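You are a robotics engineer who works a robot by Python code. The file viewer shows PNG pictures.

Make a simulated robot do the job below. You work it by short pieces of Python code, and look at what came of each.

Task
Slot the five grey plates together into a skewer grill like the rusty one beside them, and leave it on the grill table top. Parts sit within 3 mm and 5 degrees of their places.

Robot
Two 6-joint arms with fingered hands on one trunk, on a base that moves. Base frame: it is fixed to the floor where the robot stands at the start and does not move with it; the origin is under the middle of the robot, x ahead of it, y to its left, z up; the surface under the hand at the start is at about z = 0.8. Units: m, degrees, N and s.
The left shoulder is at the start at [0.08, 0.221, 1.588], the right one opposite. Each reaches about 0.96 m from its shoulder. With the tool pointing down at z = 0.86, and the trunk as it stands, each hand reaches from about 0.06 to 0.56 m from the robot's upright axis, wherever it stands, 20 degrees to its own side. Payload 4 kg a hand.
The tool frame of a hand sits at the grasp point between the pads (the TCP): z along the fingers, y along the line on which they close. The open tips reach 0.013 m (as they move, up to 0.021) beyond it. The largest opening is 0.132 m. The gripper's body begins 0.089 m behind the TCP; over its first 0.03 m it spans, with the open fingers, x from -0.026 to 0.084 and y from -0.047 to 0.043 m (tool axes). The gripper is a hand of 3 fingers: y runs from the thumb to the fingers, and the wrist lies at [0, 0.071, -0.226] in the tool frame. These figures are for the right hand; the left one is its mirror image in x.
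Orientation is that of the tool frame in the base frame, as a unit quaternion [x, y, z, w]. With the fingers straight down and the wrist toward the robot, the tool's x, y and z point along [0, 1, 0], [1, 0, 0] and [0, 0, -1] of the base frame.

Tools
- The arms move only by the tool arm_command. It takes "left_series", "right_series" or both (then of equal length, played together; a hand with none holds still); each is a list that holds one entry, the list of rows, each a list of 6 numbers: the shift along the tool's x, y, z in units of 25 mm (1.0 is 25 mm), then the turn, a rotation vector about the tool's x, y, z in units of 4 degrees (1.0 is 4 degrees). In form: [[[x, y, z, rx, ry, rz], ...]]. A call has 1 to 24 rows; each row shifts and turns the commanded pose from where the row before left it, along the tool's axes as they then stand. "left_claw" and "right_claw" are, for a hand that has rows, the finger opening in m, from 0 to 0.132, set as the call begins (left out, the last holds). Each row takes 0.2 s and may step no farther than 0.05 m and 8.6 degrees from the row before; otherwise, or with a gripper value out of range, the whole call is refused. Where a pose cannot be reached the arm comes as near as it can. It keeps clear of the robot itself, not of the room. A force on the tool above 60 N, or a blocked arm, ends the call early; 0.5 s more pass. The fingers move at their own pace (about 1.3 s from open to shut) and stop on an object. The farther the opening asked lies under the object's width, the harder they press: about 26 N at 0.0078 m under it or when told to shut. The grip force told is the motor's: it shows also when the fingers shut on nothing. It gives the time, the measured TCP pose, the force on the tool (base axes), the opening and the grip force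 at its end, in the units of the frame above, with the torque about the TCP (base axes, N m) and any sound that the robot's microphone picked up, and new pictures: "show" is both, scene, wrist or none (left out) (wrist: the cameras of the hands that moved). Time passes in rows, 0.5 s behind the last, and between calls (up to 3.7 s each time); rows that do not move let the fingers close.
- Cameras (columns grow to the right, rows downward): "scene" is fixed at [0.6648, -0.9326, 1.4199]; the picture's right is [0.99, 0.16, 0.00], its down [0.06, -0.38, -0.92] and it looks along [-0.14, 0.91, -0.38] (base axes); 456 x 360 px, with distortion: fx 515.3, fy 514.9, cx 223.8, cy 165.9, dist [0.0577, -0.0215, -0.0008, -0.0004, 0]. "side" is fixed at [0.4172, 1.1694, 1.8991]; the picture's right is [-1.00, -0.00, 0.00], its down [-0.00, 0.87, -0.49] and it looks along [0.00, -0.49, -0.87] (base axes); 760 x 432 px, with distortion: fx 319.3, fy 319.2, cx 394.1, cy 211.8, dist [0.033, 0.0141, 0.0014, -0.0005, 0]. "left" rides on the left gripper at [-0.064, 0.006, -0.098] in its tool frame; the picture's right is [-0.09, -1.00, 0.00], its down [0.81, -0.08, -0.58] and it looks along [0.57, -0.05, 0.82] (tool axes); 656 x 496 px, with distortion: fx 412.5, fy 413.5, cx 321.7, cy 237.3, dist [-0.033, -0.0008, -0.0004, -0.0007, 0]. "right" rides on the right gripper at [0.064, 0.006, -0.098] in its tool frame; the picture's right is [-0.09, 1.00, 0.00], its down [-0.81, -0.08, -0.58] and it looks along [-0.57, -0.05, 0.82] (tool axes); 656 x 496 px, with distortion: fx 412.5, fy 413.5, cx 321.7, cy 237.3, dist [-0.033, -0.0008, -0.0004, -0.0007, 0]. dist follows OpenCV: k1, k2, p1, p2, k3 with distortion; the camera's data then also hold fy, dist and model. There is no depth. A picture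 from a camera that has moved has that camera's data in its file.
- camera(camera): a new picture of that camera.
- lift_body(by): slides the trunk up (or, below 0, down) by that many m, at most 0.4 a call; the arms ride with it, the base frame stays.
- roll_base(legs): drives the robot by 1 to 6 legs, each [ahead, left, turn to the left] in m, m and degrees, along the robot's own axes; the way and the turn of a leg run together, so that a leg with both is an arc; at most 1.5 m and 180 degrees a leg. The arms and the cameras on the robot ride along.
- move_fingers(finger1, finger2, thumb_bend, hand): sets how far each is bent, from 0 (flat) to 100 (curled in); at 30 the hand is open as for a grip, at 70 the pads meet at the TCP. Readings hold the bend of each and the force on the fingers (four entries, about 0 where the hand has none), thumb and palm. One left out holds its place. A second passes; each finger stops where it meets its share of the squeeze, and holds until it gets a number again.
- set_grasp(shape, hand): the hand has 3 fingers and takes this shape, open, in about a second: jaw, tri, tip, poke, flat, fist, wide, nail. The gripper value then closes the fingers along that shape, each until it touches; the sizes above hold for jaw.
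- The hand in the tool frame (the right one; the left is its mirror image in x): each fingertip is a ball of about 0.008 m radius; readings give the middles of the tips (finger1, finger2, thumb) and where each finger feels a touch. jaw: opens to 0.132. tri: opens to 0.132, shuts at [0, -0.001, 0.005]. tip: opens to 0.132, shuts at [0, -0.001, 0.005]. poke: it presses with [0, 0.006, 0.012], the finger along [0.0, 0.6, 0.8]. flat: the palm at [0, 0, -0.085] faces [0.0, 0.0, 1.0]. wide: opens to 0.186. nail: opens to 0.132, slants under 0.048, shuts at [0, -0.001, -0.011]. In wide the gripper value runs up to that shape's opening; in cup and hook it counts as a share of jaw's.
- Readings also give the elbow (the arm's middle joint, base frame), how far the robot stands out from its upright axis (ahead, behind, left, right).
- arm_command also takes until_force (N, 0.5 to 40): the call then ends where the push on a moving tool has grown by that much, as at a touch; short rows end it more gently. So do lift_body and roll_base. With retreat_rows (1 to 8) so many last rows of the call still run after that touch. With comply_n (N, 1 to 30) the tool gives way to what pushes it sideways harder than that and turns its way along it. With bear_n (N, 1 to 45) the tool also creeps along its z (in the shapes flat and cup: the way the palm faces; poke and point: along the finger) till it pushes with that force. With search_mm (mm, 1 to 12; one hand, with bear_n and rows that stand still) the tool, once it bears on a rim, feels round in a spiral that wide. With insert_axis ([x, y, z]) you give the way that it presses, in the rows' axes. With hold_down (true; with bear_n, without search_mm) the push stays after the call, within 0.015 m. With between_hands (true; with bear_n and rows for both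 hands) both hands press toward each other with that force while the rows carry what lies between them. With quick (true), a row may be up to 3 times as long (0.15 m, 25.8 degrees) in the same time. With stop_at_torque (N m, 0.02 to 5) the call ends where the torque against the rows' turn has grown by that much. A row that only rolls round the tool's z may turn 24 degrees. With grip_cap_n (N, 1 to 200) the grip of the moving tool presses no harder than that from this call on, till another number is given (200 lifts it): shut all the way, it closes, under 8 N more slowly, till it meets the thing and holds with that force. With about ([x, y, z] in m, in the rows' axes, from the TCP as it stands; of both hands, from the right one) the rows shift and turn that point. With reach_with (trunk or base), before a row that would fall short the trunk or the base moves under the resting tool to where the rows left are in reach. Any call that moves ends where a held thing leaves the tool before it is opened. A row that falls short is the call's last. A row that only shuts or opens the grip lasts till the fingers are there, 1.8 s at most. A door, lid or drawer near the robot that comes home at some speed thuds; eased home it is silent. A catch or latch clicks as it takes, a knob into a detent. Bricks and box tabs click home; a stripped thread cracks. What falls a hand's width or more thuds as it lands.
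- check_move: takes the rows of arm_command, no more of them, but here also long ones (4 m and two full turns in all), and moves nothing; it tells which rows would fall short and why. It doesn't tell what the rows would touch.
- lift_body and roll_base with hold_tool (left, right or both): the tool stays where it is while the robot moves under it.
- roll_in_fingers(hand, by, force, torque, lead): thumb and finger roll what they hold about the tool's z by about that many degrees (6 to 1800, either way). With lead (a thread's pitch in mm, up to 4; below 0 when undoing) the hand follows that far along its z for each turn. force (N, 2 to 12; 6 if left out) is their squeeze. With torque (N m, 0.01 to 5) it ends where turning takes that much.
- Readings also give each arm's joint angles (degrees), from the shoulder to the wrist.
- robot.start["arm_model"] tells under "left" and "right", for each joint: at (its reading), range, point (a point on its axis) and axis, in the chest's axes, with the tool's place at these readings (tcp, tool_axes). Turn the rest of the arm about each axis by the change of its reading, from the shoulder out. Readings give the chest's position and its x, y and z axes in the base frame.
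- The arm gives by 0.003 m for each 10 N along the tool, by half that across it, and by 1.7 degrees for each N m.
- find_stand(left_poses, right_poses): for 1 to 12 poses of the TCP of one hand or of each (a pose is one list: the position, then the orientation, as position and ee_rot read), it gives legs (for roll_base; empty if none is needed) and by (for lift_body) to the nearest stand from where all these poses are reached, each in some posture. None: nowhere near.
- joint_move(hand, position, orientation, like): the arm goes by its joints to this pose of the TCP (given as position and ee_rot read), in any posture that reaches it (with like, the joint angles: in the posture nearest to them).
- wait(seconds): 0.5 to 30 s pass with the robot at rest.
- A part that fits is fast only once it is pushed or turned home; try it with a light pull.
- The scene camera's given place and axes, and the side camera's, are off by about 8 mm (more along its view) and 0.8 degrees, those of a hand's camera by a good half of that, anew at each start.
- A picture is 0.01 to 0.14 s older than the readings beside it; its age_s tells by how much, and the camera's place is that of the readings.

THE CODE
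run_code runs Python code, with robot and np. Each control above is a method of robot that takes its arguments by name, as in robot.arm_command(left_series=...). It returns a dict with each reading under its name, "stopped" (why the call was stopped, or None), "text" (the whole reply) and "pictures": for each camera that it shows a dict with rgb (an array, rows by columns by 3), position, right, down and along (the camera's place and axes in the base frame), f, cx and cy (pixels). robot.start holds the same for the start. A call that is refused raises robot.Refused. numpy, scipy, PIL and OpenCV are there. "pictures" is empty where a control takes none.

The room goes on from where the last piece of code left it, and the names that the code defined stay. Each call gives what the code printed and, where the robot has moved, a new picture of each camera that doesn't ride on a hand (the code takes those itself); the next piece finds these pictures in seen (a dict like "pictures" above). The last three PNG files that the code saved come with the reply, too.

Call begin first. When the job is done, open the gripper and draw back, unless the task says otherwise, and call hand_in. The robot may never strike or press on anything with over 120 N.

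Request:
begin()

```text
The code runs in /workdir/runs/start0.
clock: 0.0
left_position: [0.0906, 0.7687, 1.0529]
left_ee_rot: [0.707, 0.707, -0.001, -0.001]
left_force: [-0.4, -0.3, -0.8]
left_ft_torque: [0.0, 0.0, 0.04]
left_grip_width: 0.1319
left_finger_force: 0.0
left_shape: jaw
left_bend: [30.0, 30.0, 30.0]
left_finger forces: [0.1, 0.0, 0.0, 0.0, 0.1, 0.0]
left_fingertips: [[-0.0119, 0.0739, 0.0049], [0.0116, 0.0742, 0.0052], [-0.0001, -0.0751, 0.004]]
left_joint angles: [81.6, 27.6, 0.0, 70.3, -40.4, -101.3, -88.6]
left_elbow: [0.1107, 0.426, 1.2738]
right_position: [0.6203, 0.0859, 1.1298]
right_ee_rot: [0.707, 0.707, -0.002, -0.001]
right_force: [0.1, -0.2, -0.2]
right_ft_torque: [-0.02, -0.02, 0.01]
right_grip_width: 0.1321
right_finger_force: 0.1
right_shape: jaw
right_bend: [30.0, 30.0, 30.0]
right_finger forces: [0.0, 0.0, 0.0, 0.0, 0.1, 0.0]
right_fingertips: [[0.0121, 0.0743, 0.0053], [-0.0118, 0.0735, 0.0047], [-0.0002, -0.0752, 0.0039]]
right_joint angles: [-26.6, 70.7, 0.0, 1.2, 17.6, -108.1, 26.6]
right_elbow: [0.4097, -0.0568, 1.5005]
trunk travel left (down, up): [-0.84, 0.0]
robot x, y, heading: [0.0005, 0.0026, 0.1]
stands out: [0.756, 0.29, 0.809, 0.313]
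chest position: [0.0041, 0.0036, 1.5875]
chest axes: [[1.0, 0.0, -0.0024], [0.0, 1.0, -0.0024], [0.0024, 0.0024, 1.0]]
at 0 s; pictures: scene, side
```

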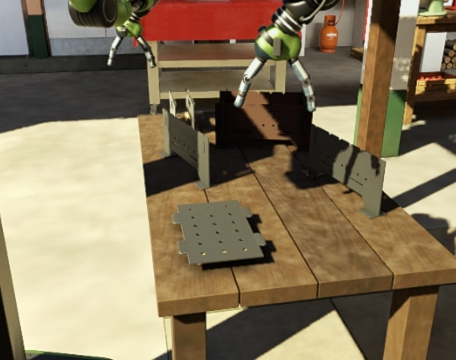

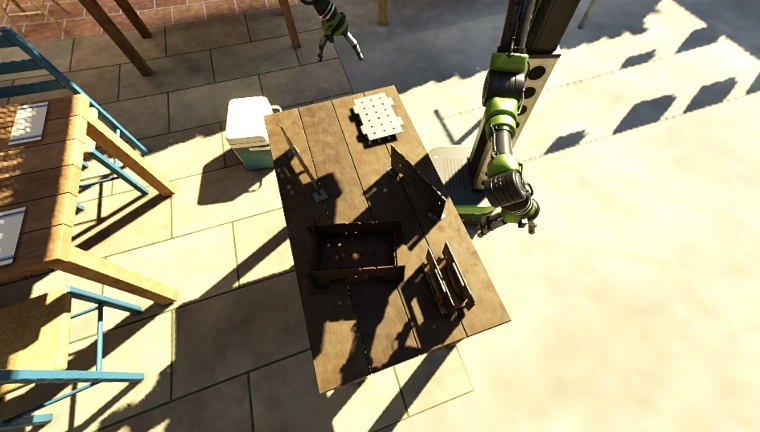

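```python
from PIL import Image
import cv2
print(robot.start.keys())
print(robot.start['arm_model'])
def save(p,name,s=1,crop=None):
    a=p['rgb'] if isinstance(p,dict) else p
    if crop: a=a[crop[1]:crop[3],crop[0]:crop[2]]
    im=Image.fromarray(np.asarray(a).astype(np.uint8))
    if s!=1: im=im.resize((int(im.width*s),int(im.height*s)),Image.BICUBIC)
    im.save(name)
r=robot.camera(camera='right'); print(r['text']); print({k:v for k,v in r['pictures']['right'].items() if k!='rgb'})
save(r['pictures']['right'],'a.png',1.5)
P=robot.start['pictures']
save(P['scene'],'b.png',4,(120,70,420,300))
save(P['side'],'c.png',4,(250,70,530,400))
```

```text
dict_keys(['stopped', 'text', 'clock', 'left_position', 'left_ee_rot', 'left_force', 'left_ft_torque', 'left_grip_width', 'left_finger_force', 'left_shape', 'left_bend', 'left_finger forces', 'left_fingertips', 'left_joint angles', 'left_elbow', 'right_position', 'right_ee_rot', 'right_force', 'right_ft_torque', 'right_grip_width', 'right_finger_force', 'right_shape', 'right_bend', 'right_finger forces', 'right_fingertips', 'right_joint angles', 'right_elbow', 'trunk travel left (down, up)', 'robot x, y, heading', 'stands out', 'chest position', 'chest axes', 'pictures', 'arm_model'])
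{'left': {'at': [81.61, 27.56, 0.0, 70.29, -40.36, -101.33, -88.6], 'range': [[-107.0, 107.0], [-66.0, 124.0], [0.0, 0.0], [2.0, 147.0], [-164.0, 164.0], [-115.0, 115.0], [-172.0, 172.0]], 'point': [[0.076, 0.2168, 0.1044], [0.0763, 0.2171, 0.0008], [0.0841, 0.2688, -0.0988], [0.1072, 0.4227, -0.3135], [0.1238, 0.5352, -0.3358], [0.1574, 0.763, -0.3035], [0.1126, 0.7632, -0.3573]], 'axis': [[-0.0024, -0.0024, 1.0], [0.9893, -0.1459, 0.002], [0.0, 0.0, 0.0], [0.9893, -0.1459, 0.002], [-0.1442, -0.9797, -0.1392], [0.7682, -0.0222, -0.6398], [0.6399, -0.0028, 0.7684]], 'slides': [False, False, False, False, False, False, False], 'tcp': [0.0875, 0.7638, -0.5294], 'tool_axes': [[0.0, 1.0, 0.0037], [1.0, 0.0, 0.0038], [0.0038, 0.0037, -1.0]]}, 'right': {'at': [-26.57, 70.75, 0.0, 1.24, 17.63, -108.07, 26.55], 'range': [[-107.0, 107.0], [-66.0, 124.0], [0.0, 0.0], [2.0, 147.0], [-164.0, 164.0], [-115.0, 115.0], [-172.0, 172.0]], 'point': [[0.076, -0.2248, 0.1034], [0.0763, -0.2246, -0.0002], [0.1713, -0.177, -0.037], [0.4043, -0.0604, -0.0869], [0.487, -0.0189, -0.1565], [0.685, 0.0802, -0.2278], [0.6401, 0.0803, -0.2815]], 'axis': [[0.0024, 0.0024, -1.0], [0.4473, -0.8944, -0.0011], [0.0, 0.0, 0.0], [0.4473, -0.8944, -0.0011], [0.8512, 0.4261, -0.3063], [0.3433, -0.8936, -0.2893], [-0.6415, 0.0019, -0.7672]], 'slides': [False, False, False, False, False, False, False], 'tcp': [0.6147, 0.0808, -0.4535], 'tool_axes': [[-0.0004, 1.0, 0.0028], [1.0, 0.0004, 0.0017], [0.0017, 0.0028, -1.0]]}}
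taken
{'position': array([0.6256, 0.1509, 1.2264]), 'right': array([ 9.959e-01, -9.070e-02, -8.000e-04]), 'down': array([-0.0736, -0.813 ,  0.5776]), 'along': array([-0.053 , -0.5751, -0.8163]), 'f': 412.5, 'cx': 321.7, 'cy': 237.3, 'fy': 413.5, 'dist': array([-0.033 , -0.0008, -0.0004, -0.0007,  0.    ]), 'model': 'radial', 'age_s': 0.102}
at 0 s; pictures: a.png, b.png, c.png
```

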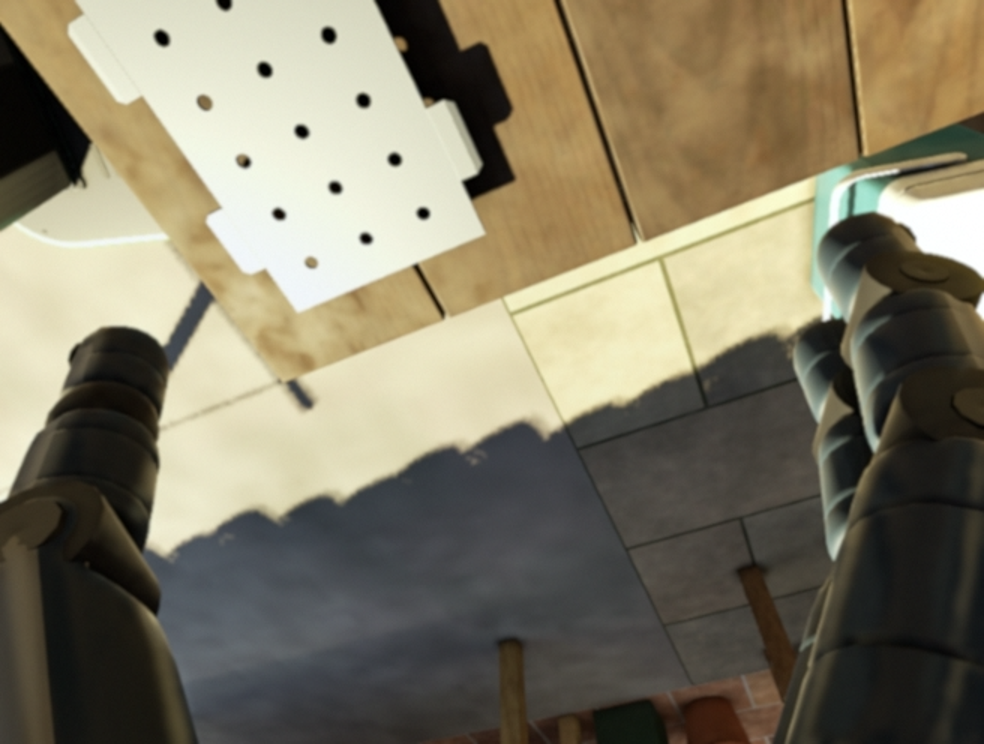

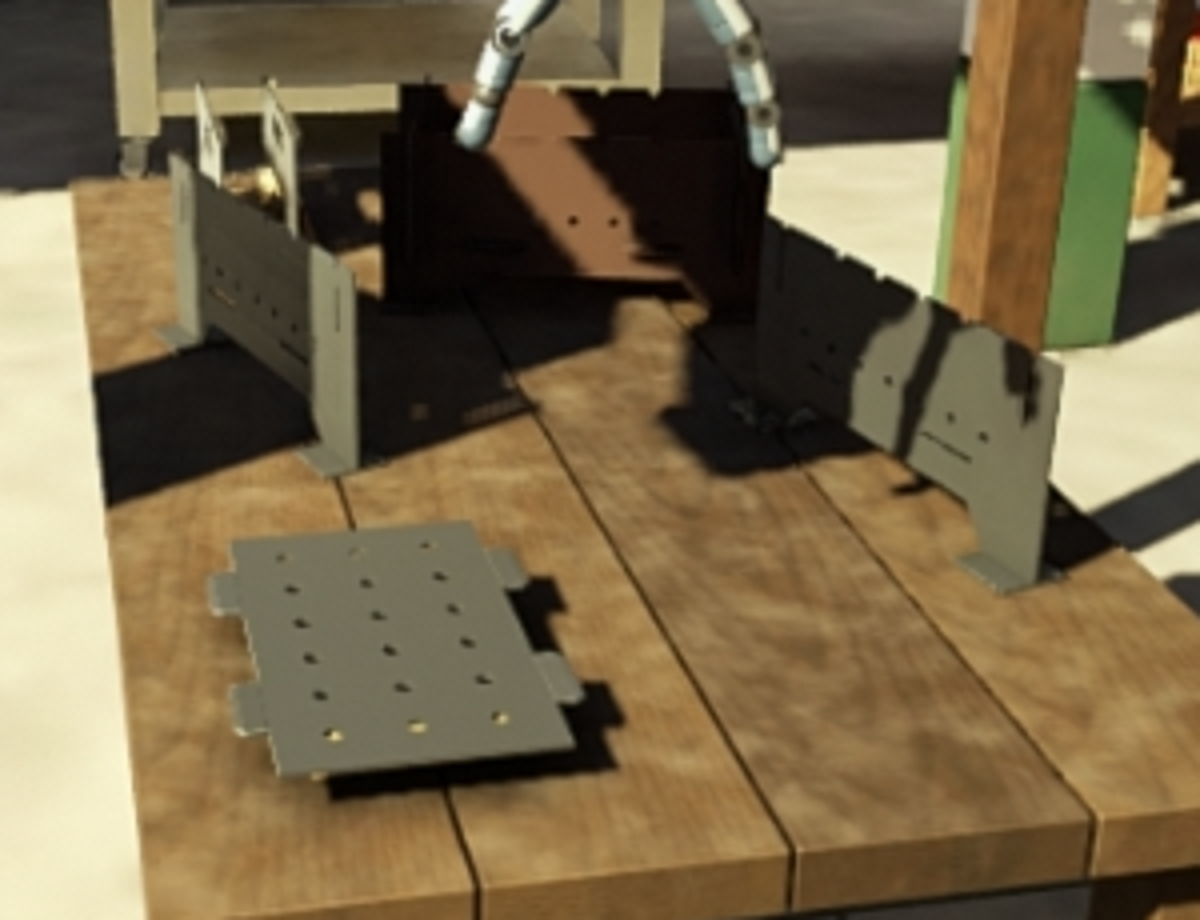

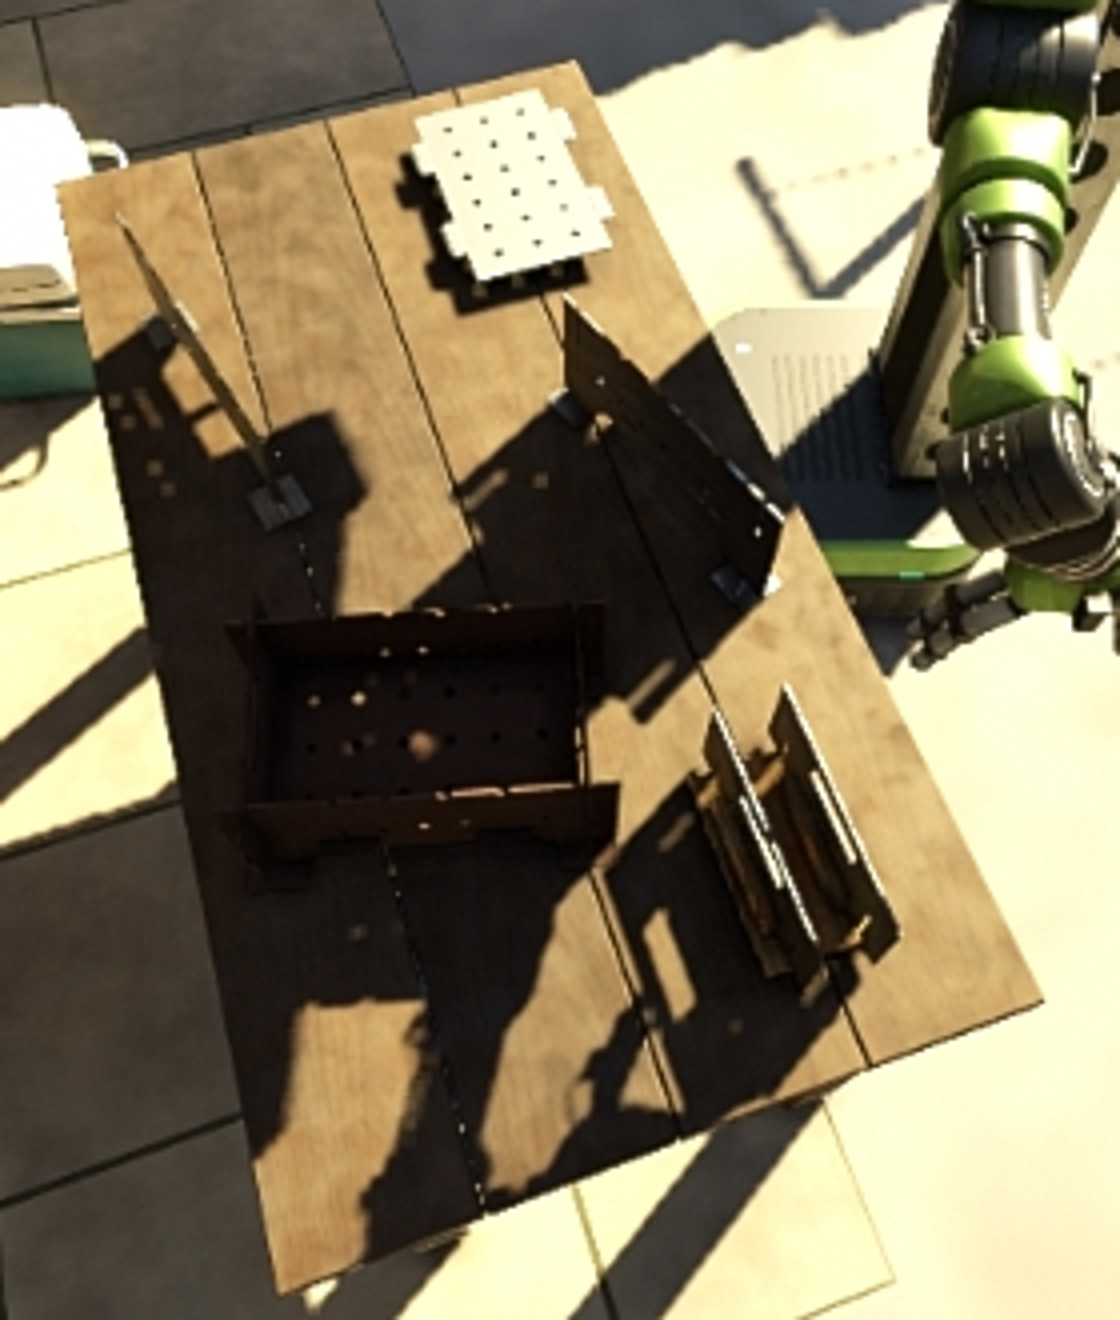

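```python
from scipy.spatial.transform import Rotation as Rot
import pickle
np.set_printoptions(precision=4,suppress=True,linewidth=150)
def Kof(p): return np.array([[p['f'],0,p['cx']],[0,p.get('fy',p['f']),p['cy']],[0,0,1.]])
def Rof(p):
    M=np.array([p['right'],p['down'],p['along']],float).T
    U,_,Vt=np.linalg.svd(M); return U@Vt
def ray(p,uv):
    n=cv2.undistortPoints(np.array([[uv]],float),Kof(p),np.array(p['dist'],float))[0,0]
    d=Rof(p)@np.array([n[0],n[1],1.]); return np.array(p['position'],float),d/np.linalg.norm(d)
def onz(p,uv,z):
    o,d=ray(p,uv); return o+d*(z-o[2])/d[2]
def onplane(p,uv,p0,n):
    o,d=ray(p,uv); return o+d*np.dot(np.array(p0)-o,n)/np.dot(d,n)
def proj(p,X):
    X=np.atleast_2d(np.array(X,float))
    Xc=(X-np.array(p['position']))@Rof(p)
    uv,_=cv2.projectPoints(Xc,np.zeros(3),np.zeros(3),Kof(p),np.array(p['dist'],float))
    return uv[:,0,:]
def tri(obs):
    A=np.zeros((3,3));b=np.zeros(3);rs=[]
    for p,uv in obs:
        o,d=ray(p,uv);M=np.eye(3)-np.outer(d,d);A+=M;b+=M@o;rs.append((o,M))
    X=np.linalg.solve(A,b); return X,[round(float(np.linalg.norm(M@(X-o))),4) for o,M in rs]
sc,sd=P['scene'],P['side']
def S(x,y): return (120+x/4,70+y/4)
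def D(x,y): return (250+x/4,70+y/4)
for n,uv in dict(c1=(577,62),c2=(57,186),c3=(281,1293),c4=(1043,999)).items(): print(n,onz(sd,D(*uv),0.8))
print('table corner',tri([(sd,D(577,62)),(sc,(157,303))]))
print('base c',tri([(sd,D(540,90)),(sc,S(279,773))]),tri([(sd,D(413,120)),(sc,S(575,746))]))
print(tri([(sd,D(611,246)),(sc,S(232,541))]),tri([(sd,D(478,279)),(sc,S(471,521))]))
print('side A top',tri([(sd,D(567,296)),(sc,S(352,268))]),tri([(sd,D(787,521)),(sc,S(170,153))]))
print('side B top',tri([(sd,D(118,214)),(sc,S(1062,367))]),tri([(sd,D(268,470)),(sc,S(765,215))]))
print('model',tri([(sd,D(607,602)),(sc,S(382,134))]),tri([(sd,D(226,627)),(sc,S(772,140))]),tri([(sd,D(619,785)),(sc,S(402,86))]))
print('ends',tri([(sd,D(787,684)),(sc,S(218,121))]),tri([(sd,D(899,935)),(sc,S(198,80))]),tri([(sd,D(716,706)),(sc,S(297,127))]),tri([(sd,D(820,955)),(sc,S(268,78))]))
```

```text
c1 [ 0.4199 -0.1692  0.8   ]
c2 [1.0273 0.0486 0.8   ]
c3 [0.6355 1.1722 0.8   ]
c4 [0.0339 0.9628 0.8   ]
table corner (array([ 0.4178, -0.1613,  0.8071]), [0.0022, 0.0022])
base c (array([ 0.4616, -0.0713,  0.8409]), [0.0022, 0.0022]) (array([ 0.608 , -0.0207,  0.8398]), [0.004, 0.004])
(array([0.3786, 0.1744, 0.841 ]), [0.0033, 0.0033]) (array([0.5219, 0.2239, 0.842 ]), [0.0043, 0.0043])
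side A top (array([0.4238, 0.3503, 0.9609]), [0.0047, 0.0047]) (array([0.232 , 0.5984, 0.9594]), [0.0059, 0.0059])
side B top (array([0.8685, 0.2495, 0.9596]), [0.0033, 0.0033]) (array([0.6923, 0.5434, 0.9503]), [0.0002, 0.0002])
model (array([0.3879, 0.679 , 0.9607]), [0.0053, 0.0053]) (array([0.7003, 0.7053, 0.9632]), [0.0035, 0.0035]) (array([0.3793, 0.8371, 0.9604]), [0.0061, 0.0061])
ends (array([0.2378, 0.7441, 0.9457]), [0.0096, 0.0096]) (array([0.1681, 0.9404, 0.9296]), [0.0091, 0.0091]) (array([0.2993, 0.7623, 0.9395]), [0.0059, 0.0059]) (array([0.2307, 0.9565, 0.931 ]), [0.007, 0.007])
at 0 s; pictures: none, as the robot has not moved
```

```python
from scipy.optimize import least_squares
AM=robot.start['arm_model']
ST={'r':robot.start}
def upd(r):
    if 'left_position' in r: ST['r']=r
    return r
def pose(h,r=None):
    r=r or ST['r']; return np.array(r[h+'_position'],float),Rot.from_quat(r[h+'_ee_rot']).as_matrix()
def chest(r=None):
    r=r or ST['r']; A=np.array(r['chest axes'],float).T
    U,_,Vt=np.linalg.svd(A); return np.array(r['chest position'],float),U@Vt
def rv(v): return Rot.from_rotvec(v).as_matrix()
def Rz(d): return rv([0,0,np.radians(d)])
def Rx(d): return rv([np.radians(d),0,0])
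def Ry(d): return rv([0,np.radians(d),0])
def fk(h,q,ch=None,pts=False):
    m=AM[h]; R=np.eye(3); t=np.zeros(3); P_=[]
    for i in range(7):
        a=np.array(m['axis'][i]);p=np.array(m['point'][i])
        P_.append(R@p+t)
        if np.linalg.norm(a)<.5: continue
        Ri=rv(a/np.linalg.norm(a)*np.radians(q[i]-m['at'][i]))
        t=R@(p-Ri@p)+t; R=R@Ri
    T=np.array(m['tool_axes']).T
    U,_,Vt=np.linalg.svd(T);T=U@Vt
    p=R@np.array(m['tcp'])+t; Rt=R@T
    c,C=ch or chest()
    if pts: return [c+C@x for x in P_]+[c+C@p]
    return c+C@p,C@Rt
IDX=[0,1,3,4,5,6]
def ik(h,p,R,q0=None,ch=None):
    m=AM[h]; rg=np.array(m['range'])[IDX]
    q0=np.array(q0 if q0 is not None else ST['r'][h+'_joint angles'],float)
    def f(x):
        q=np.zeros(7);q[IDX]=x;a,B=fk(h,q,ch)
        return np.r_[a-p,0.3*Rot.from_matrix(B@R.T).as_rotvec()]
    s=least_squares(f,np.clip(q0[IDX],rg[:,0]+.01,rg[:,1]-.01),bounds=(rg[:,0],rg[:,1]),x_scale=50,max_nfev=60)
    q=np.zeros(7);q[IDX]=s.x
    return q,float(np.linalg.norm(s.fun))
def ikall(h,p,R,ch=None,n=14,seed=0):
    rng=np.random.default_rng(seed);rg=np.array(AM[h]['range']);out=[]
    for i in range(n):
        q,e=ik(h,p,R,rg[:,0]+(rg[:,1]-rg[:,0])*(0.1+0.8*rng.random(7)),ch)
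        if e<1e-3 and not any(np.abs(q-o).max()<3 for o in out): out.append(q)
    return out
for h in ('left','right'):
    print(fk(h,ST['r'][h+'_joint angles']),pose(h))
    print(np.array(fk(h,ST['r'][h+'_joint angles'],pts=True)))
import time;t=time.time();print(ikall('right',*pose('right')),time.time()-t)
r=robot.camera(camera='left'); save(r['pictures']['left'],'a.png',1.5);print(r.keys())
```

```text
(array([0.0903, 0.7667, 1.0565]), array([[ 0.0004,  1.    ,  0.0009],
       [ 1.    , -0.0004,  0.0027],
       [ 0.0027,  0.0009, -1.    ]])) (array([0.0906, 0.7687, 1.0529]), array([[ 0.    ,  1.    , -0.0028],
       [ 1.    ,  0.    ,  0.    ],
       [ 0.    , -0.0028, -1.    ]]))
[[0.0803 0.2206 1.6912]
 [0.0804 0.2207 1.5876]
 [0.088  0.2722 1.4879]
 [0.1106 0.4258 1.2729]
 [0.1272 0.5382 1.2504]
 [0.1609 0.7661 1.2822]
 [0.1159 0.7662 1.2286]
 [0.0903 0.7667 1.0565]]
(array([0.6169, 0.0831, 1.1316]), array([[-0.0006,  1.    , -0.0024],
       [ 1.    ,  0.0006, -0.0015],
       [-0.0015, -0.0024, -1.    ]])) (array([0.6203, 0.0859, 1.1298]), array([[-0.    ,  1.    , -0.0042],
       [ 1.    , -0.    , -0.0014],
       [-0.0014, -0.0042, -1.    ]]))
[[ 0.0803 -0.221   1.6913]
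 [ 0.0804 -0.221   1.5877]
 [ 0.1753 -0.1735  1.5504]
 [ 0.408  -0.0569  1.4995]
 [ 0.4904 -0.0155  1.4294]
 [ 0.6881  0.0834  1.3571]
 [ 0.643   0.0833  1.3035]
 [ 0.6169  0.0831  1.1316]]
[] 1.132908582687378
dict_keys(['stopped', 'text', 'taken', 'pictures'])
at 0 s; pictures: a.png
```

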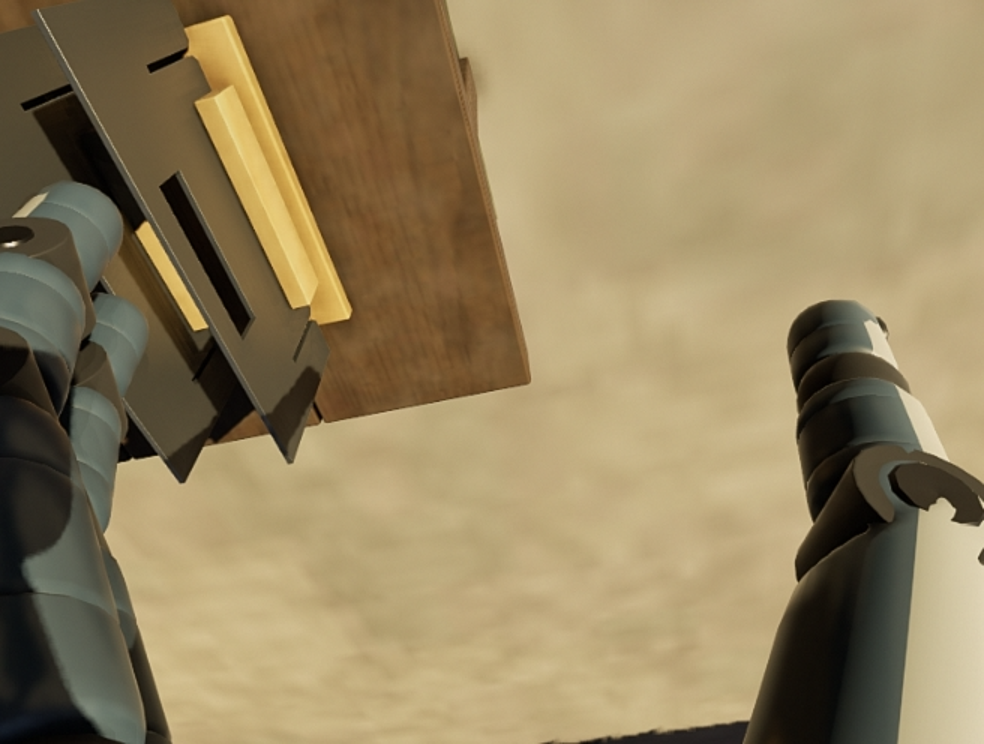

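```python
CAM={'left':(np.array([-0.064,0.006,-0.098]),np.array([[-0.09,-1,0],[0.81,-0.08,-0.58],[0.57,-0.05,0.82]]).T),
     'right':(np.array([0.064,0.006,-0.098]),np.array([[-0.09,1,0],[-0.81,-0.08,-0.58],[-0.57,-0.05,0.82]]).T)}
for h in CAM:
    pc=robot.camera(camera=h)['pictures'][h]; p,R=pose(h)
    CAM[h]=(R.T@(np.array(pc['position'])-p),R.T@Rof(pc)); print(CAM[h])
def mkrows(p0,R0,way,step=0.04,ang=7.0,nmin=1):
    rows=[];poses=[]
    for p1,R1 in way:
        p1=np.array(p1,float);w=Rot.from_matrix(R0.T@R1).as_rotvec()
        n=int(max(nmin,np.ceil(np.linalg.norm(p1-p0)/step-1e-9),np.ceil(np.degrees(np.linalg.norm(w))/ang-1e-9)))
        R=R0
        for k in range(n):
            rows.append([float(x) for x in np.r_[R.T@(p1-p0)/n/0.025,np.degrees(w)/n/4]])
            R=R0@rv(w*(k+1)/n); poses.append((p0+(p1-p0)*(k+1)/n,R))
        p0,R0=p1,R1
    return rows,poses
def brief(r,h):
    p,R=pose(h,r)
    print(h,'p',p,'z',R[:,2].round(3),'y',R[:,1].round(3),'F',r[h+'_force'],'T',r[h+'_ft_torque'],'w',r[h+'_grip_width'],'g',r[h+'_finger_force'],'q',r[h+'_joint angles'],'STOP' if r['stopped'] else '',r['stopped'] or '')
    extra=[k for k in r if k not in robot.start]
    for k in extra: print('  ',k,r[k])
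def simpath(h,poses,q=None,ch=None):
    q=q if q is not None else ST['r'][h+'_joint angles'];worst=0;jump=0;qs=[]
    for p,R in poses:
        q2,e=ik(h,p,R,q,ch);worst=max(worst,e);jump=max(jump,np.abs(q2-np.array(q)).max());q=q2;qs.append(q)
    return worst,jump,qs
def go(h,p,R=None,step=0.04,ang=7.0,nmin=1,claw=None,via=[],quiet=False,**kw):
    p0,R0=pose(h)
    if R is None: R=R0
    rows,poses=mkrows(p0,R0,list(via)+[(p,R)],step,ang,nmin)
    for i in range(0,len(rows),24):
        a={h+'_series':[rows[i:i+24]]}
        if claw is not None: a[h+'_claw']=claw
        r=upd(robot.arm_command(**a,**kw))
        if r['stopped']: break
    if not quiet or r['stopped']:
        brief(r,h); pp,RR=pose(h); print('   err',((pp-p)*1000).round(1),np.degrees(Rot.from_matrix(RR@R.T).as_rotvec()).round(2))
    return r
def check(h,p,R,via=[]):
    p0,R0=pose(h);rows,poses=mkrows(p0,R0,list(via)+[(p,R)],10,170)
    r=robot.check_move(**{h+'_series':[rows]});print(r['text'])
def lookpose(h,cpos,target,roll=0,up=(0,0,1)):
    a=np.array(target,float)-cpos;a/=np.linalg.norm(a)
    rgt=np.cross(a,up);rgt/=np.linalg.norm(rgt);dn=np.cross(a,rgt)
    C=np.array([rgt,dn,a]).T@Rz(roll)
    R=C@CAM[h][1].T
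    return np.array(cpos)-R@CAM[h][0],R
PICS={}
def snap(h,name,s=1.5,show=True):
    p=robot.camera(camera=h)['pictures'][h]
    if h in('left','right'): p['tool']=pose(h)
    PICS[name]=p
    if show: save(p,name+'.png',s)
    return p
def Rdown(yaw):  # tool z down, tool y at heading yaw
    return Rz(yaw)@np.array([[0,1,0],[1,0,0],[0,0,-1.]])
snap('left','L0',show=False);snap('right','R0',show=False)
for yaw in (0,-45,-90,-135,180,135,90,45):
    print(yaw,[q.round(0) for q in ikall('left',np.array([0.35,0.55,1.12]),Rdown(yaw),n=8)])
```

```text
(array([-0.0642,  0.0078, -0.0982]), array([[-0.0926,  0.8149,  0.5722],
       [-0.9957, -0.0765, -0.0522],
       [ 0.0013, -0.5745,  0.8185]]))
(array([ 0.0649,  0.0049, -0.0967]), array([[-0.0907, -0.8138, -0.574 ],
       [ 0.9959, -0.076 , -0.0496],
       [-0.0033, -0.5761,  0.8174]]))
0 []
-45 [array([ 41.,  10.,   0., 107., 136., 113.,  75.]), array([  41.,   10.,    0.,  107.,  -44., -113., -105.])]
-90 [array([ 44.,   3.,   0., 116., 152.,  89.,  39.]), array([  44.,    3.,    0.,  116.,  -28.,  -89., -141.])]
-135 []
180 [array([  59.,    4.,    0.,  114., -147.,   94.,  -49.])]
135 []
90 []
45 []
at 0 s; pictures: none, as the robot has not moved
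```

```python
def un(v): v=np.array(v,float); return v/np.linalg.norm(v)
def rv(v):
    v=np.asarray(v,float);t=np.linalg.norm(v)
    if t<1e-12: return np.eye(3)
    k=v/t;K=np.array([[0,-k[2],k[1]],[k[2],0,-k[0]],[-k[1],k[0],0]]);return np.eye(3)+np.sin(t)*K+(1-np.cos(t))*K@K
def sp1(w,u,v):
    u=u-w*(w@u);v=v-w*(w@v);return np.arctan2(w@np.cross(u,v),u@v)
def wrap(a): return (a+180)%360-180
def ikc(h,p,R,ch=None,lim=True):
    m=AM[h];c,C=ch or chest()
    p=C.T@(np.array(p)-c);R=C.T@R
    T=np.array(m['tool_axes']).T;U,_,Vt=np.linalg.svd(T);T=U@Vt
    ax=[un(a) if np.linalg.norm(a)>.5 else None for a in m['axis']];pt=np.array(m['point']);at=np.array(m['at']);rg=np.array(m['range'])
    W0=pt[5];Rg=R@T.T;W=p+Rg@(W0-np.array(m['tcp']))
    Sh=pt[1];out=[]
    a1=sp1(ax[0],W0-pt[0],W-pt[0])
    for d1 in (a1,a1+np.pi):
        R1=rv(ax[0]*d1);Wl=pt[0]+R1.T@(W-pt[0])
        w=ax[3];u=W0-pt[3];v=Sh-pt[3];u=u-w*(w@u);v=v-w*(w@v)
        dd=Wl-Sh;dd=dd-w*(w@dd)
        cs=(u@u+v@v-dd@dd)/(2*np.linalg.norm(u)*np.linalg.norm(v))
        if abs(cs)>1: continue
        t0=sp1(w,u,v)
        for d4 in (t0+np.arccos(cs),t0-np.arccos(cs)):
            R4=rv(w*d4);W4=pt[3]+R4@(W0-pt[3])
            d2=sp1(ax[1],W4-Sh,Wl-Sh);R2=rv(ax[1]*d2)
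            G=(R1@R2@R4).T@Rg
            w1,w2,w3=ax[4],ax[5],ax[6];u=w3;v=G@w3
            k=w1@w2;al=(k*(w2@u)-w1@v)/(k*k-1);be=(k*(w1@v)-w2@u)/(k*k-1);x=np.cross(w1,w2)
            g2=(1-al*al-be*be-2*al*be*k)/(x@x)
            if g2<0: continue
            for sg in (1,-1):
                z=al*w1+be*w2+sg*np.sqrt(g2)*x
                d6=sp1(w2,u,z);d5=sp1(w1,z,v)
                H=(rv(w1*d5)@rv(w2*d6)).T@G;d7=sp1(w3,w2,H@w2)
                q=wrap(at+np.degrees([d1,d2,0,d4,d5,d6,d7]))
                if not lim or margin(h,q)>=0: out.append(q)
    return out
def margin(h,q):
    rg=np.array(AM[h]['range']);q=np.array(q);return float(np.minimum(q-rg[:,0],rg[:,1]-q)[IDX].min())
def simpath(h,poses,q=None,ch=None):
    q=np.array(q if q is not None else ST['r'][h+'_joint angles']);mm=999;jump=0;qs=[]
    for p,R in poses:
        s=ikc(h,p,R,ch,lim=False)
        if not s: return -999,0,qs
        q2=min(s,key=lambda x:np.abs(x-q).sum());jump=max(jump,np.abs(q2-q).max());q=q2;mm=min(mm,margin(h,q));qs.append(q)
    return mm,jump,qs
def sim(h,p,R,via=[],ch=None):
    p0,R0=pose(h);rows,poses=mkrows(p0,R0,list(via)+[(p,R)],0.03,5)
    mm,j,qs=simpath(h,poses,ch=ch);print('sim margin',round(mm,1),'jump',round(j,1),'end',qs[-1].round(0) if qs else None);return mm,j
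print(ikc('left',*pose('left')))
for dz in (0,-0.2):
  c,C=chest();ch=(c+[0,0,dz],C)
  for yaw in (0,-45,-90,-135,180,135,90,45):
    print(dz,yaw,[q.round(0) for q in ikc('left',np.array([0.35,0.55,1.12]),Rdown(yaw),ch)])
```

```text
[array([  81.5277,   28.0922,    0.    ,   68.8592,  -40.4897, -100.7629,  -88.0379]), array([ 81.5277,  28.0922,   0.    ,  68.8592, 139.5082, 100.7678,  91.9578])]
0 0 []
0 -45 [array([  41.,   10.,    0.,  107.,  -44., -113., -105.]), array([ 41.,  10.,   0., 107., 136., 113.,  75.])]
0 -90 [array([  44.,    3.,    0.,  116.,  -28.,  -89., -141.]), array([ 44.,   3.,   0., 116., 152.,  89.,  39.])]
0 -135 []
0 180 [array([ 59.,   4.,   0., 114.,  33., -94., 131.]), array([  59.,    4.,    0.,  114., -147.,   94.,  -49.])]
0 135 []
0 90 []
0 45 []
-0.2 0 []
-0.2 -45 []
-0.2 -90 []
-0.2 -135 []
-0.2 180 []
-0.2 135 []
-0.2 90 []
-0.2 45 []
at 0 s; pictures: none, as the robot has not moved
```

```python
def handpts(h,p,R,open_=0.084):
    s=1 if h=='right' else -1
    L=[[sx*0.028,sy*open_,z] for sx in(-1,1) for sy in(-1,1) for z in (0.013,-0.06)]+[[x*s,y,z] for x in(-0.03,0.09) for y in(-0.05,0.05) for z in(-0.085,-0.14)]+[[x,0.071+y,-0.226+z] for x,y,z in [(0.05,0,0),(-0.05,0,0),(0,0.05,0),(0,-0.05,0),(0,0,0.05),(0,0,-0.05)]]
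    return np.array(L)@R.T+p
def findlook(h,cpos,target,rolls=range(-180,180,15),verbose=True):
    out=[]
    p0,R0=pose(h)
    for roll in rolls:
        p,R=lookpose(h,np.array(cpos,float),target,roll)
        s=ikc(h,p,R)
        if not s: continue
        rows,poses=mkrows(p0,R0,[(p,R)],0.04,7)
        mm,j,qs=simpath(h,poses)
        zmin=min(handpts(h,*pp)[:,2].min() for pp in poses) 
        out.append((roll,p,R,mm,j,zmin))
        if verbose: print(roll,p.round(3),'zmin end',handpts(h,p,R)[:,2].min().round(3),'path',round(zmin,3),'margin',round(mm),'jump',round(j),[q.round(0).astype(int).tolist() for q in s])
    return out
findlook('left',[0.0,0.76,1.07],[0.2,0.84,0.87]);
```

```text
-180 [0.077 0.793 0.987] zmin end 0.967 path 0.967 margin 10 jump 11 [[93, 17, 0, 74, 0, -48, -162]]
-150 [0.077 0.795 0.989] zmin end 0.942 path 0.942 margin -60 jump 141 [[95, 8, 0, 80, 29, -29, 153], [95, 8, 0, 80, -151, 29, -27]]
-135 [0.078 0.795 0.989] zmin end 0.934 path 0.934 margin -61 jump 144 [[98, 5, 0, 79, 61, -28, 113], [98, 5, 0, 79, -119, 28, -67]]
-120 [0.078 0.796 0.99 ] zmin end 0.923 path 0.923 margin -63 jump 360 [[101, 5, 0, 75, 86, -36, 78], [101, 5, 0, 75, -94, 36, -102]]
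-105 [0.079 0.796 0.991] zmin end 0.916 path 0.916 margin -1 jump 103 [[105, 6, 0, 68, 98, -50, 56], [105, 6, 0, 68, -82, 50, -124]]
-75 [0.081 0.795 0.992] zmin end 0.914 path 0.914 margin -11 jump 149 [[-69, -60, 0, 45, -76, -91, -23], [-69, -60, 0, 45, 104, 91, 157]]
135 [0.078 0.79  0.987] zmin end 0.931 path 0.931 margin 11 jump 9 [[96, 38, 0, 41, -4, -70, -132]]
150 [0.077 0.791 0.987] zmin end 0.941 path 0.941 margin 13 jump 8 [[94, 30, 0, 56, -5, -65, -140]]
165 [0.077 0.792 0.987] zmin end 0.955 path 0.955 margin 14 jump 8 [[93, 23, 0, 67, -4, -58, -150]]
at 0 s; pictures: none, as the robot has not moved
```

```python
p,R=lookpose('left',np.array([-0.02,0.755,1.08]),[0.2,0.84,0.88],180)
sim('left',p,R)
r=go('left',p,R)
pc=snap('left','L1')
print(r['text'])
p,R=pose('left');print(R.T@(np.array(pc['position'])-p),R.T@Rof(pc))
```

```text
sim margin 4.8 jump 7.7 end [  96.   16.    0.   77.    6.  -50. -167.]
left p [0.0626 0.786  1.0026] z [ 0.239  0.095 -0.966] y [ 0.275 -0.961 -0.027] F [-0.5, -0.6, -0.5] T [0.02, 0.03, -0.04] w 0.1319 g 0.0 q [96.6, 15.0, 0.0, 79.0, 6.3, -50.6, -167.3]  
   left joints allow a turn about the tool's z of [0.0, -340.0]
   err [ 1.8 -2.3  1.3] [ 0.18 -0.23 -0.04]
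clock: 3.9
left_position: [0.0626, 0.786, 1.0026]
left_ee_rot: [0.982, 0.136, 0.126, -0.031]
left_force: [-0.5, -0.6, -0.5]
left_ft_torque: [0.02, 0.03, -0.04]
left_grip_width: 0.1319
left_finger_force: 0.0
left_shape: jaw
left_bend: [30.0, 30.0, 30.0]
left_finger forces: [0.1, 0.0, 0.0, 0.0, 0.0, 0.0]
left_fingertips: [[-0.0119, 0.0739, 0.0049], [0.0116, 0.0742, 0.0052], [-0.0001, -0.0751, 0.004]]
left_joint angles: [96.6, 15.0, 0.0, 79.0, 6.3, -50.6, -167.3]
left_elbow: [0.0635, 0.3568, 1.2349]
right_position: [0.6201, 0.0859, 1.1301]
right_ee_rot: [0.707, 0.707, -0.002, 0.0]
right_force: [0.4, -0.1, 1.3]
right_ft_torque: [-0.01, 0.01, 0.01]
right_grip_width: 0.1321
right_finger_force: 0.0
right_shape: jaw
right_bend: [30.0, 30.0, 30.0]
right_finger forces: [0.0, 0.0, 0.1, 0.1, 0.0, 0.0]
right_fingertips: [[0.0121, 0.0743, 0.0053], [-0.0118, 0.0735, 0.0047], [-0.0002, -0.0752, 0.0039]]
right_joint angles: [-26.6, 70.2, 0.0, 2.4, 17.7, -108.8, 26.8]
right_elbow: [0.407, -0.0571, 1.4976]
left joints allow a turn about the tool's z of: [0.0, -340.0]
trunk travel left (down, up): [-0.84, 0.0]
robot x, y, heading: [0.0005, 0.0026, 0.1]
stands out: [0.756, 0.29, 0.874, 0.314]
chest position: [0.0037, 0.0031, 1.5875]
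chest axes: [[1.0, 0.0, -0.0021], [0.0, 1.0, -0.002], [0.0021, 0.002, 1.0]]
[-0.0638  0.0057 -0.0984] [[-0.0927  0.8147  0.5724]
 [-0.9957 -0.0744 -0.0554]
 [-0.0025 -0.5751  0.8181]]
at 4 s; pictures: scene, side, L1.png
```

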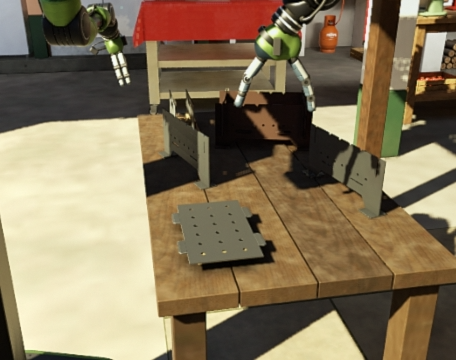

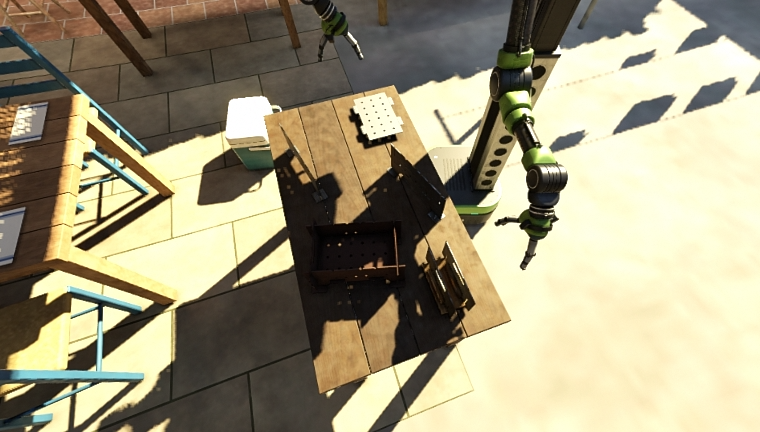

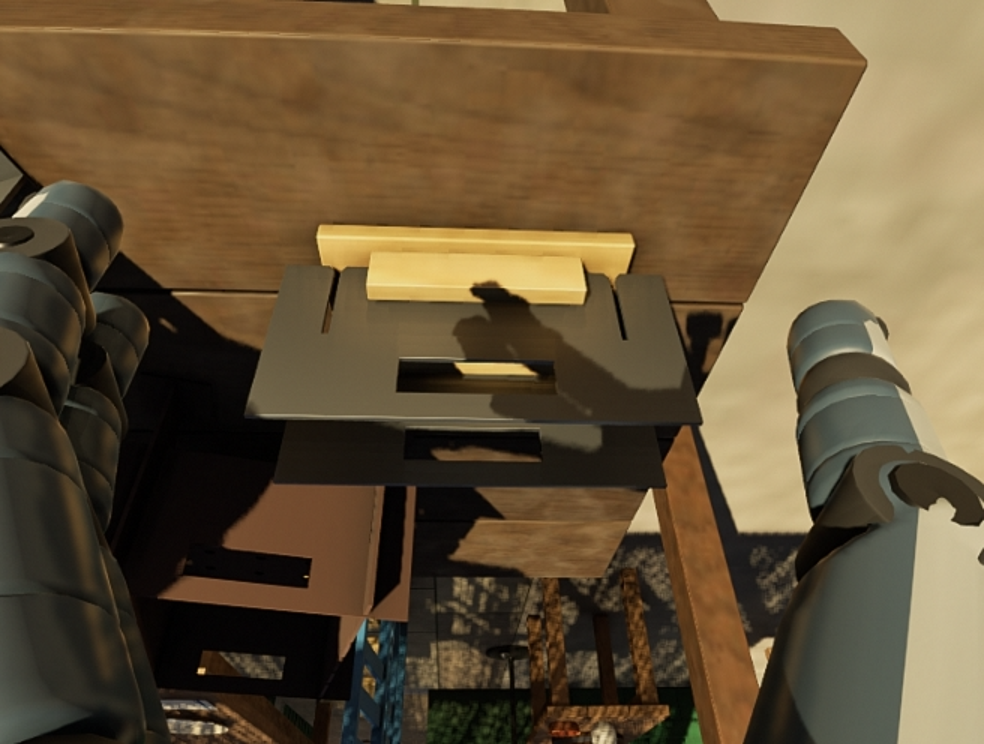

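```python
CAM['left']=(np.array([-0.064,0.006,-0.098]),R.T@Rof(pc))
CAM['right']=(np.array([0.064,0.006,-0.098]),CAM['right'][1])
def flip(p):
    q=dict(p);H,W=p['rgb'].shape[:2]
    q['rgb']=np.ascontiguousarray(p['rgb'][::-1,::-1]);q['right']=-np.array(p['right']);q['down']=-np.array(p['down'])
    q['cx']=W-1-p['cx'];q['cy']=H-1-p['cy'];d=np.array(p['dist'],float).copy();d[2:4]*=-1;q['dist']=d;q['flip']=not p.get('flip',False);return q
def gam(a,g): return (255*(np.asarray(a)/255.)**g).astype(np.uint8)
def snap(h,name,s=1.5,show=True,g=0.75):
    p=robot.camera(camera=h)['pictures'][h]
    if h in('left','right'):
        p['tool']=pose(h);p['hand']=h
        if p['down'][2]>0: p=flip(p)
    PICS[name]=p
    if show: save(gam(p['rgb'],g),name+'.png',s)
    return p
for k in('L0','L1','R0'):
    PICS[k]['hand']='left' if k[0]=='L' else 'right';PICS[k]=flip(PICS[k])
def look(h,cpos,target,name,roll=180,zmin=0.985,via=[],show=True):
    p,R=lookpose(h,np.array(cpos,float),target,roll)
    p0,R0=pose(h);rows,poses=mkrows(p0,R0,list(via)+[(p,R)],0.03,5)
    mm,j,qs=simpath(h,poses);z=min(handpts(h,*pp)[:,2].min() for pp in poses)
    if mm<1 or j>25 or z<zmin: print(name,'NOT DONE margin',mm,'jump',j,'zmin',z,'p',p);return None
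    go(h,p,R,via=via,quiet=True);upd(robot.wait(seconds=0.5));return snap(h,name,show=show)
p,R=pose('left');go('left',p+[0,0,0.07],quiet=True)
findlook('left',[0.22,0.72,1.16],[0.5,0.77,0.88],rolls=range(120,241,15));print()
findlook('left',[0.13,0.33,1.13],[0.33,0.48,0.88],rolls=range(120,241,15));print()
findlook('left',[0.42,0.45,1.15],[0.53,0.72,0.88],rolls=range(-180,180,15));
```

```text
120 [0.302 0.731 1.077] zmin end 1.012 path 1.012 margin 15 jump 9 [[74, 36, 0, 58, -2, -97, -113]]
135 [0.301 0.732 1.076] zmin end 1.021 path 1.021 margin 14 jump 8 [[72, 31, 0, 68, -7, -92, -121]]
150 [0.3   0.732 1.076] zmin end 1.031 path 1.031 margin 13 jump 6 [[70, 26, 0, 77, -10, -85, -130]]
165 [0.3   0.733 1.075] zmin end 1.043 path 1.043 margin 11 jump 5 [[68, 21, 0, 85, -12, -76, -138]]
180 [0.3   0.734 1.075] zmin end 1.056 path 1.053 margin 9 jump 4 [[67, 15, 0, 91, -12, -66, -148]]
195 [0.299 0.735 1.075] zmin end 1.042 path 1.042 margin 7 jump 4 [[67, 10, 0, 96, -9, -54, -158]]
225 [0.3   0.737 1.076] zmin end 1.021 path 1.021 margin -7 jump 356 [[69, 1, 0, 99, 15, -31, 162]]
240 [0.3   0.738 1.076] zmin end 1.011 path 1.011 margin -6 jump 355 [[72, -2, 0, 98, 47, -27, 122], [72, -2, 0, 98, -133, 27, -58]]

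120 [0.197 0.376 1.046] zmin end 0.982 path 0.982 margin 11 jump 8 [[79, -30, 0, 130, -2, -104, -91]]
135 [0.197 0.376 1.045] zmin end 0.991 path 0.991 margin 12 jump 9 [[69, -32, 0, 133, -10, -98, -92]]
150 [0.196 0.377 1.045] zmin end 1.0 path 1.0 margin 12 jump 11 [[57, -34, 0, 134, -19, -92, -92], [57, -34, 0, 134, 161, 92, 88]]
165 [0.195 0.377 1.045] zmin end 1.013 path 1.013 margin 11 jump 12 [[45, -36, 0, 135, -30, -88, -90], [45, -36, 0, 135, 150, 88, 90]]
180 [0.194 0.378 1.045] zmin end 1.026 path 1.026 margin 10 jump 15 [[32, -38, 0, 134, -41, -87, -88], [32, -38, 0, 134, 139, 87, 92]]
195 [0.194 0.379 1.045] zmin end 1.012 path 1.012 margin 9 jump 18 [[19, -40, 0, 132, -51, -87, -85], [19, -40, 0, 132, 129, 87, 95]]
210 [0.193 0.38  1.045] zmin end 1.001 path 1.001 margin 7 jump 21 [[6, -41, 0, 129, -61, -89, -84], [6, -41, 0, 129, 119, 89, 96]]
225 [0.193 0.381 1.045] zmin end 0.991 path 0.991 margin 6 jump 24 [[-7, -42, 0, 125, -69, -92, -85], [-7, -42, 0, 125, 111, 92, 95]]
240 [0.193 0.381 1.046] zmin end 0.981 path 0.981 margin 2 jump 30 [[-19, -43, 0, 121, -76, -96, -87], [-19, -43, 0, 121, 104, 96, 93]]

-180 [0.452 0.527 1.068] zmin end 1.048 path 1.048 margin 1 jump 10 [[29, 15, 0, 90, -44, -114, -68], [29, 15, 0, 90, 136, 114, 112]]
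-165 [0.451 0.528 1.068] zmin end 1.033 path 1.033 margin 4 jump 9 [[25, 16, 0, 86, -54, -111, -77], [25, 16, 0, 86, 126, 111, 103]]
-150 [0.45  0.528 1.068] zmin end 1.022 path 1.022 margin 9 jump 9 [[22, 16, 0, 82, -63, -106, -85], [22, 16, 0, 82, 117, 106, 95]]
-135 [0.449 0.529 1.068] zmin end 1.013 path 1.013 margin 13 jump 9 [[19, 15, 0, 79, -72, -101, -92], [19, 15, 0, 79, 108, 101, 88]]
-120 [0.449 0.529 1.069] zmin end 1.002 path 1.002 margin 12 jump 10 [[16, 14, 0, 77, -79, -94, -99], [16, 14, 0, 77, 101, 94, 81]]
-105 [0.449 0.53  1.07 ] zmin end 0.995 path 0.995 margin 11 jump 11 [[14, 11, 0, 76, -86, -87, -105], [14, 11, 0, 76, 94, 87, 75]]
-90 [0.449 0.531 1.07 ] zmin end 0.992 path 0.992 margin 9 jump 12 [[12, 8, 0, 76, -92, -79, -111], [12, 8, 0, 76, 88, 79, 69]]
-75 [0.449 0.531 1.071] zmin end 0.993 path 0.993 margin 8 jump 13 [[12, 4, 0, 77, -98, -69, -116], [12, 4, 0, 77, 82, 69, 64]]
-60 [0.45  0.532 1.072] zmin end 0.999 path 0.997 margin 7 jump 12 [[13, -1, 0, 80, -104, -59, -122], [13, -1, 0, 80, 76, 59, 58]]
-45 [0.45  0.532 1.072] zmin end 1.008 path 1.001 margin 5 jump 11 [[15, -5, 0, 83, -109, -46, -127], [15, -5, 0, 83, 71, 46, 53]]
-30 [0.451 0.532 1.073] zmin end 1.02 path 1.003 margin 3 jump 11 [[18, -10, 0, 86, -116, -32, -131], [18, -10, 0, 86, 64, 32, 49]]
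-15 [0.452 0.532 1.073] zmin end 1.035 path 1.006 margin -3 jump 12 [[24, -13, 0, 90, -127, -17, -131], [24, -13, 0, 90, 53, 17, 49]]
0 [0.453 0.532 1.073] zmin end 1.036 path 1.008 margin -7 jump 358 [[30, -16, 0, 94, 131, -4, -40], [30, -16, 0, 94, -49, 4, 140]]
15 [0.454 0.532 1.073] zmin end 1.021 path 1.01 margin -8 jump 356 [[38, -17, 0, 98, 65, -20, 14], [38, -17, 0, 98, -115, 20, -166]]
30 [0.455 0.531 1.073] zmin end 1.008 path 1.008 margin -6 jump 356 [[44, -17, 0, 101, 53, -37, 13], [44, -17, 0, 101, -127, 37, -167]]
45 [0.455 0.53  1.072] zmin end 0.998 path 0.986 margin 12 jump 9 [[48, -15, 0, 104, 45, -53, 9], [48, -15, 0, 104, -135, 53, -171]]
60 [0.456 0.53  1.072] zmin end 0.991 path 0.987 margin 12 jump 9 [[51, -12, 0, 106, 37, -68, 5]]
75 [0.456 0.529 1.071] zmin end 0.988 path 0.988 margin 13 jump 9 [[51, -8, 0, 107, 29, -81, -1]]
90 [0.456 0.528 1.071] zmin end 0.99 path 0.99 margin 13 jump 10 [[50, -4, 0, 107, 21, -92, -8]]
105 [0.456 0.528 1.07 ] zmin end 0.995 path 0.995 margin 10 jump 10 [[48, 0, 0, 106, 12, -102, -16]]
120 [0.455 0.527 1.069] zmin end 1.004 path 1.004 margin 6 jump 11 [[45, 4, 0, 104, 2, -109, -25]]
135 [0.454 0.527 1.069] zmin end 1.012 path 1.012 margin 1 jump 12 [[41, 8, 0, 101, -9, -114, -35]]
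at 5 s; pictures: scene, side
```

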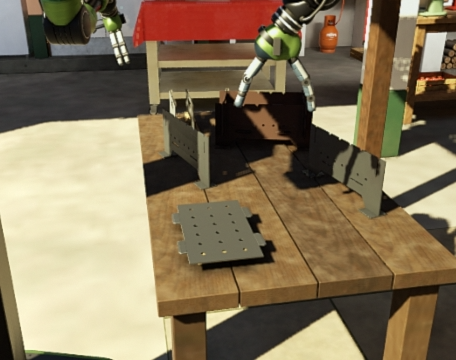

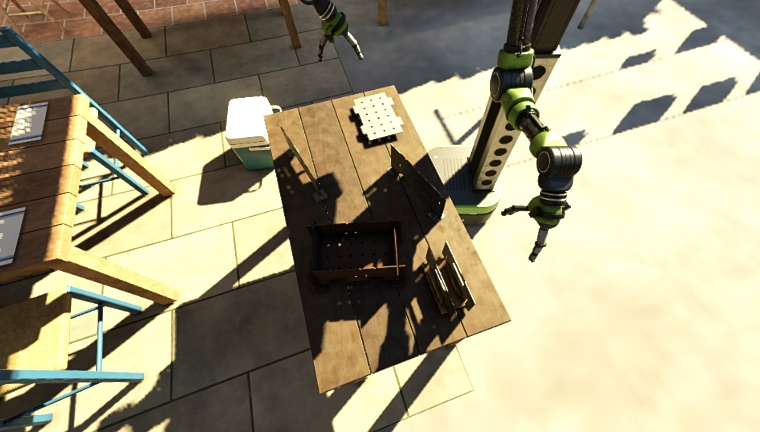

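```python
look('left',[0.22,0.72,1.16],[0.5,0.77,0.88],'L2',180)
look('left',[0.42,0.47,1.12],[0.52,0.72,0.88],'L3',-165)
look('left',[0.15,0.33,1.12],[0.33,0.48,0.88],'L4',180)
```

```text
at 13 s; pictures: scene, side, L2.png, L3.png, L4.png
```

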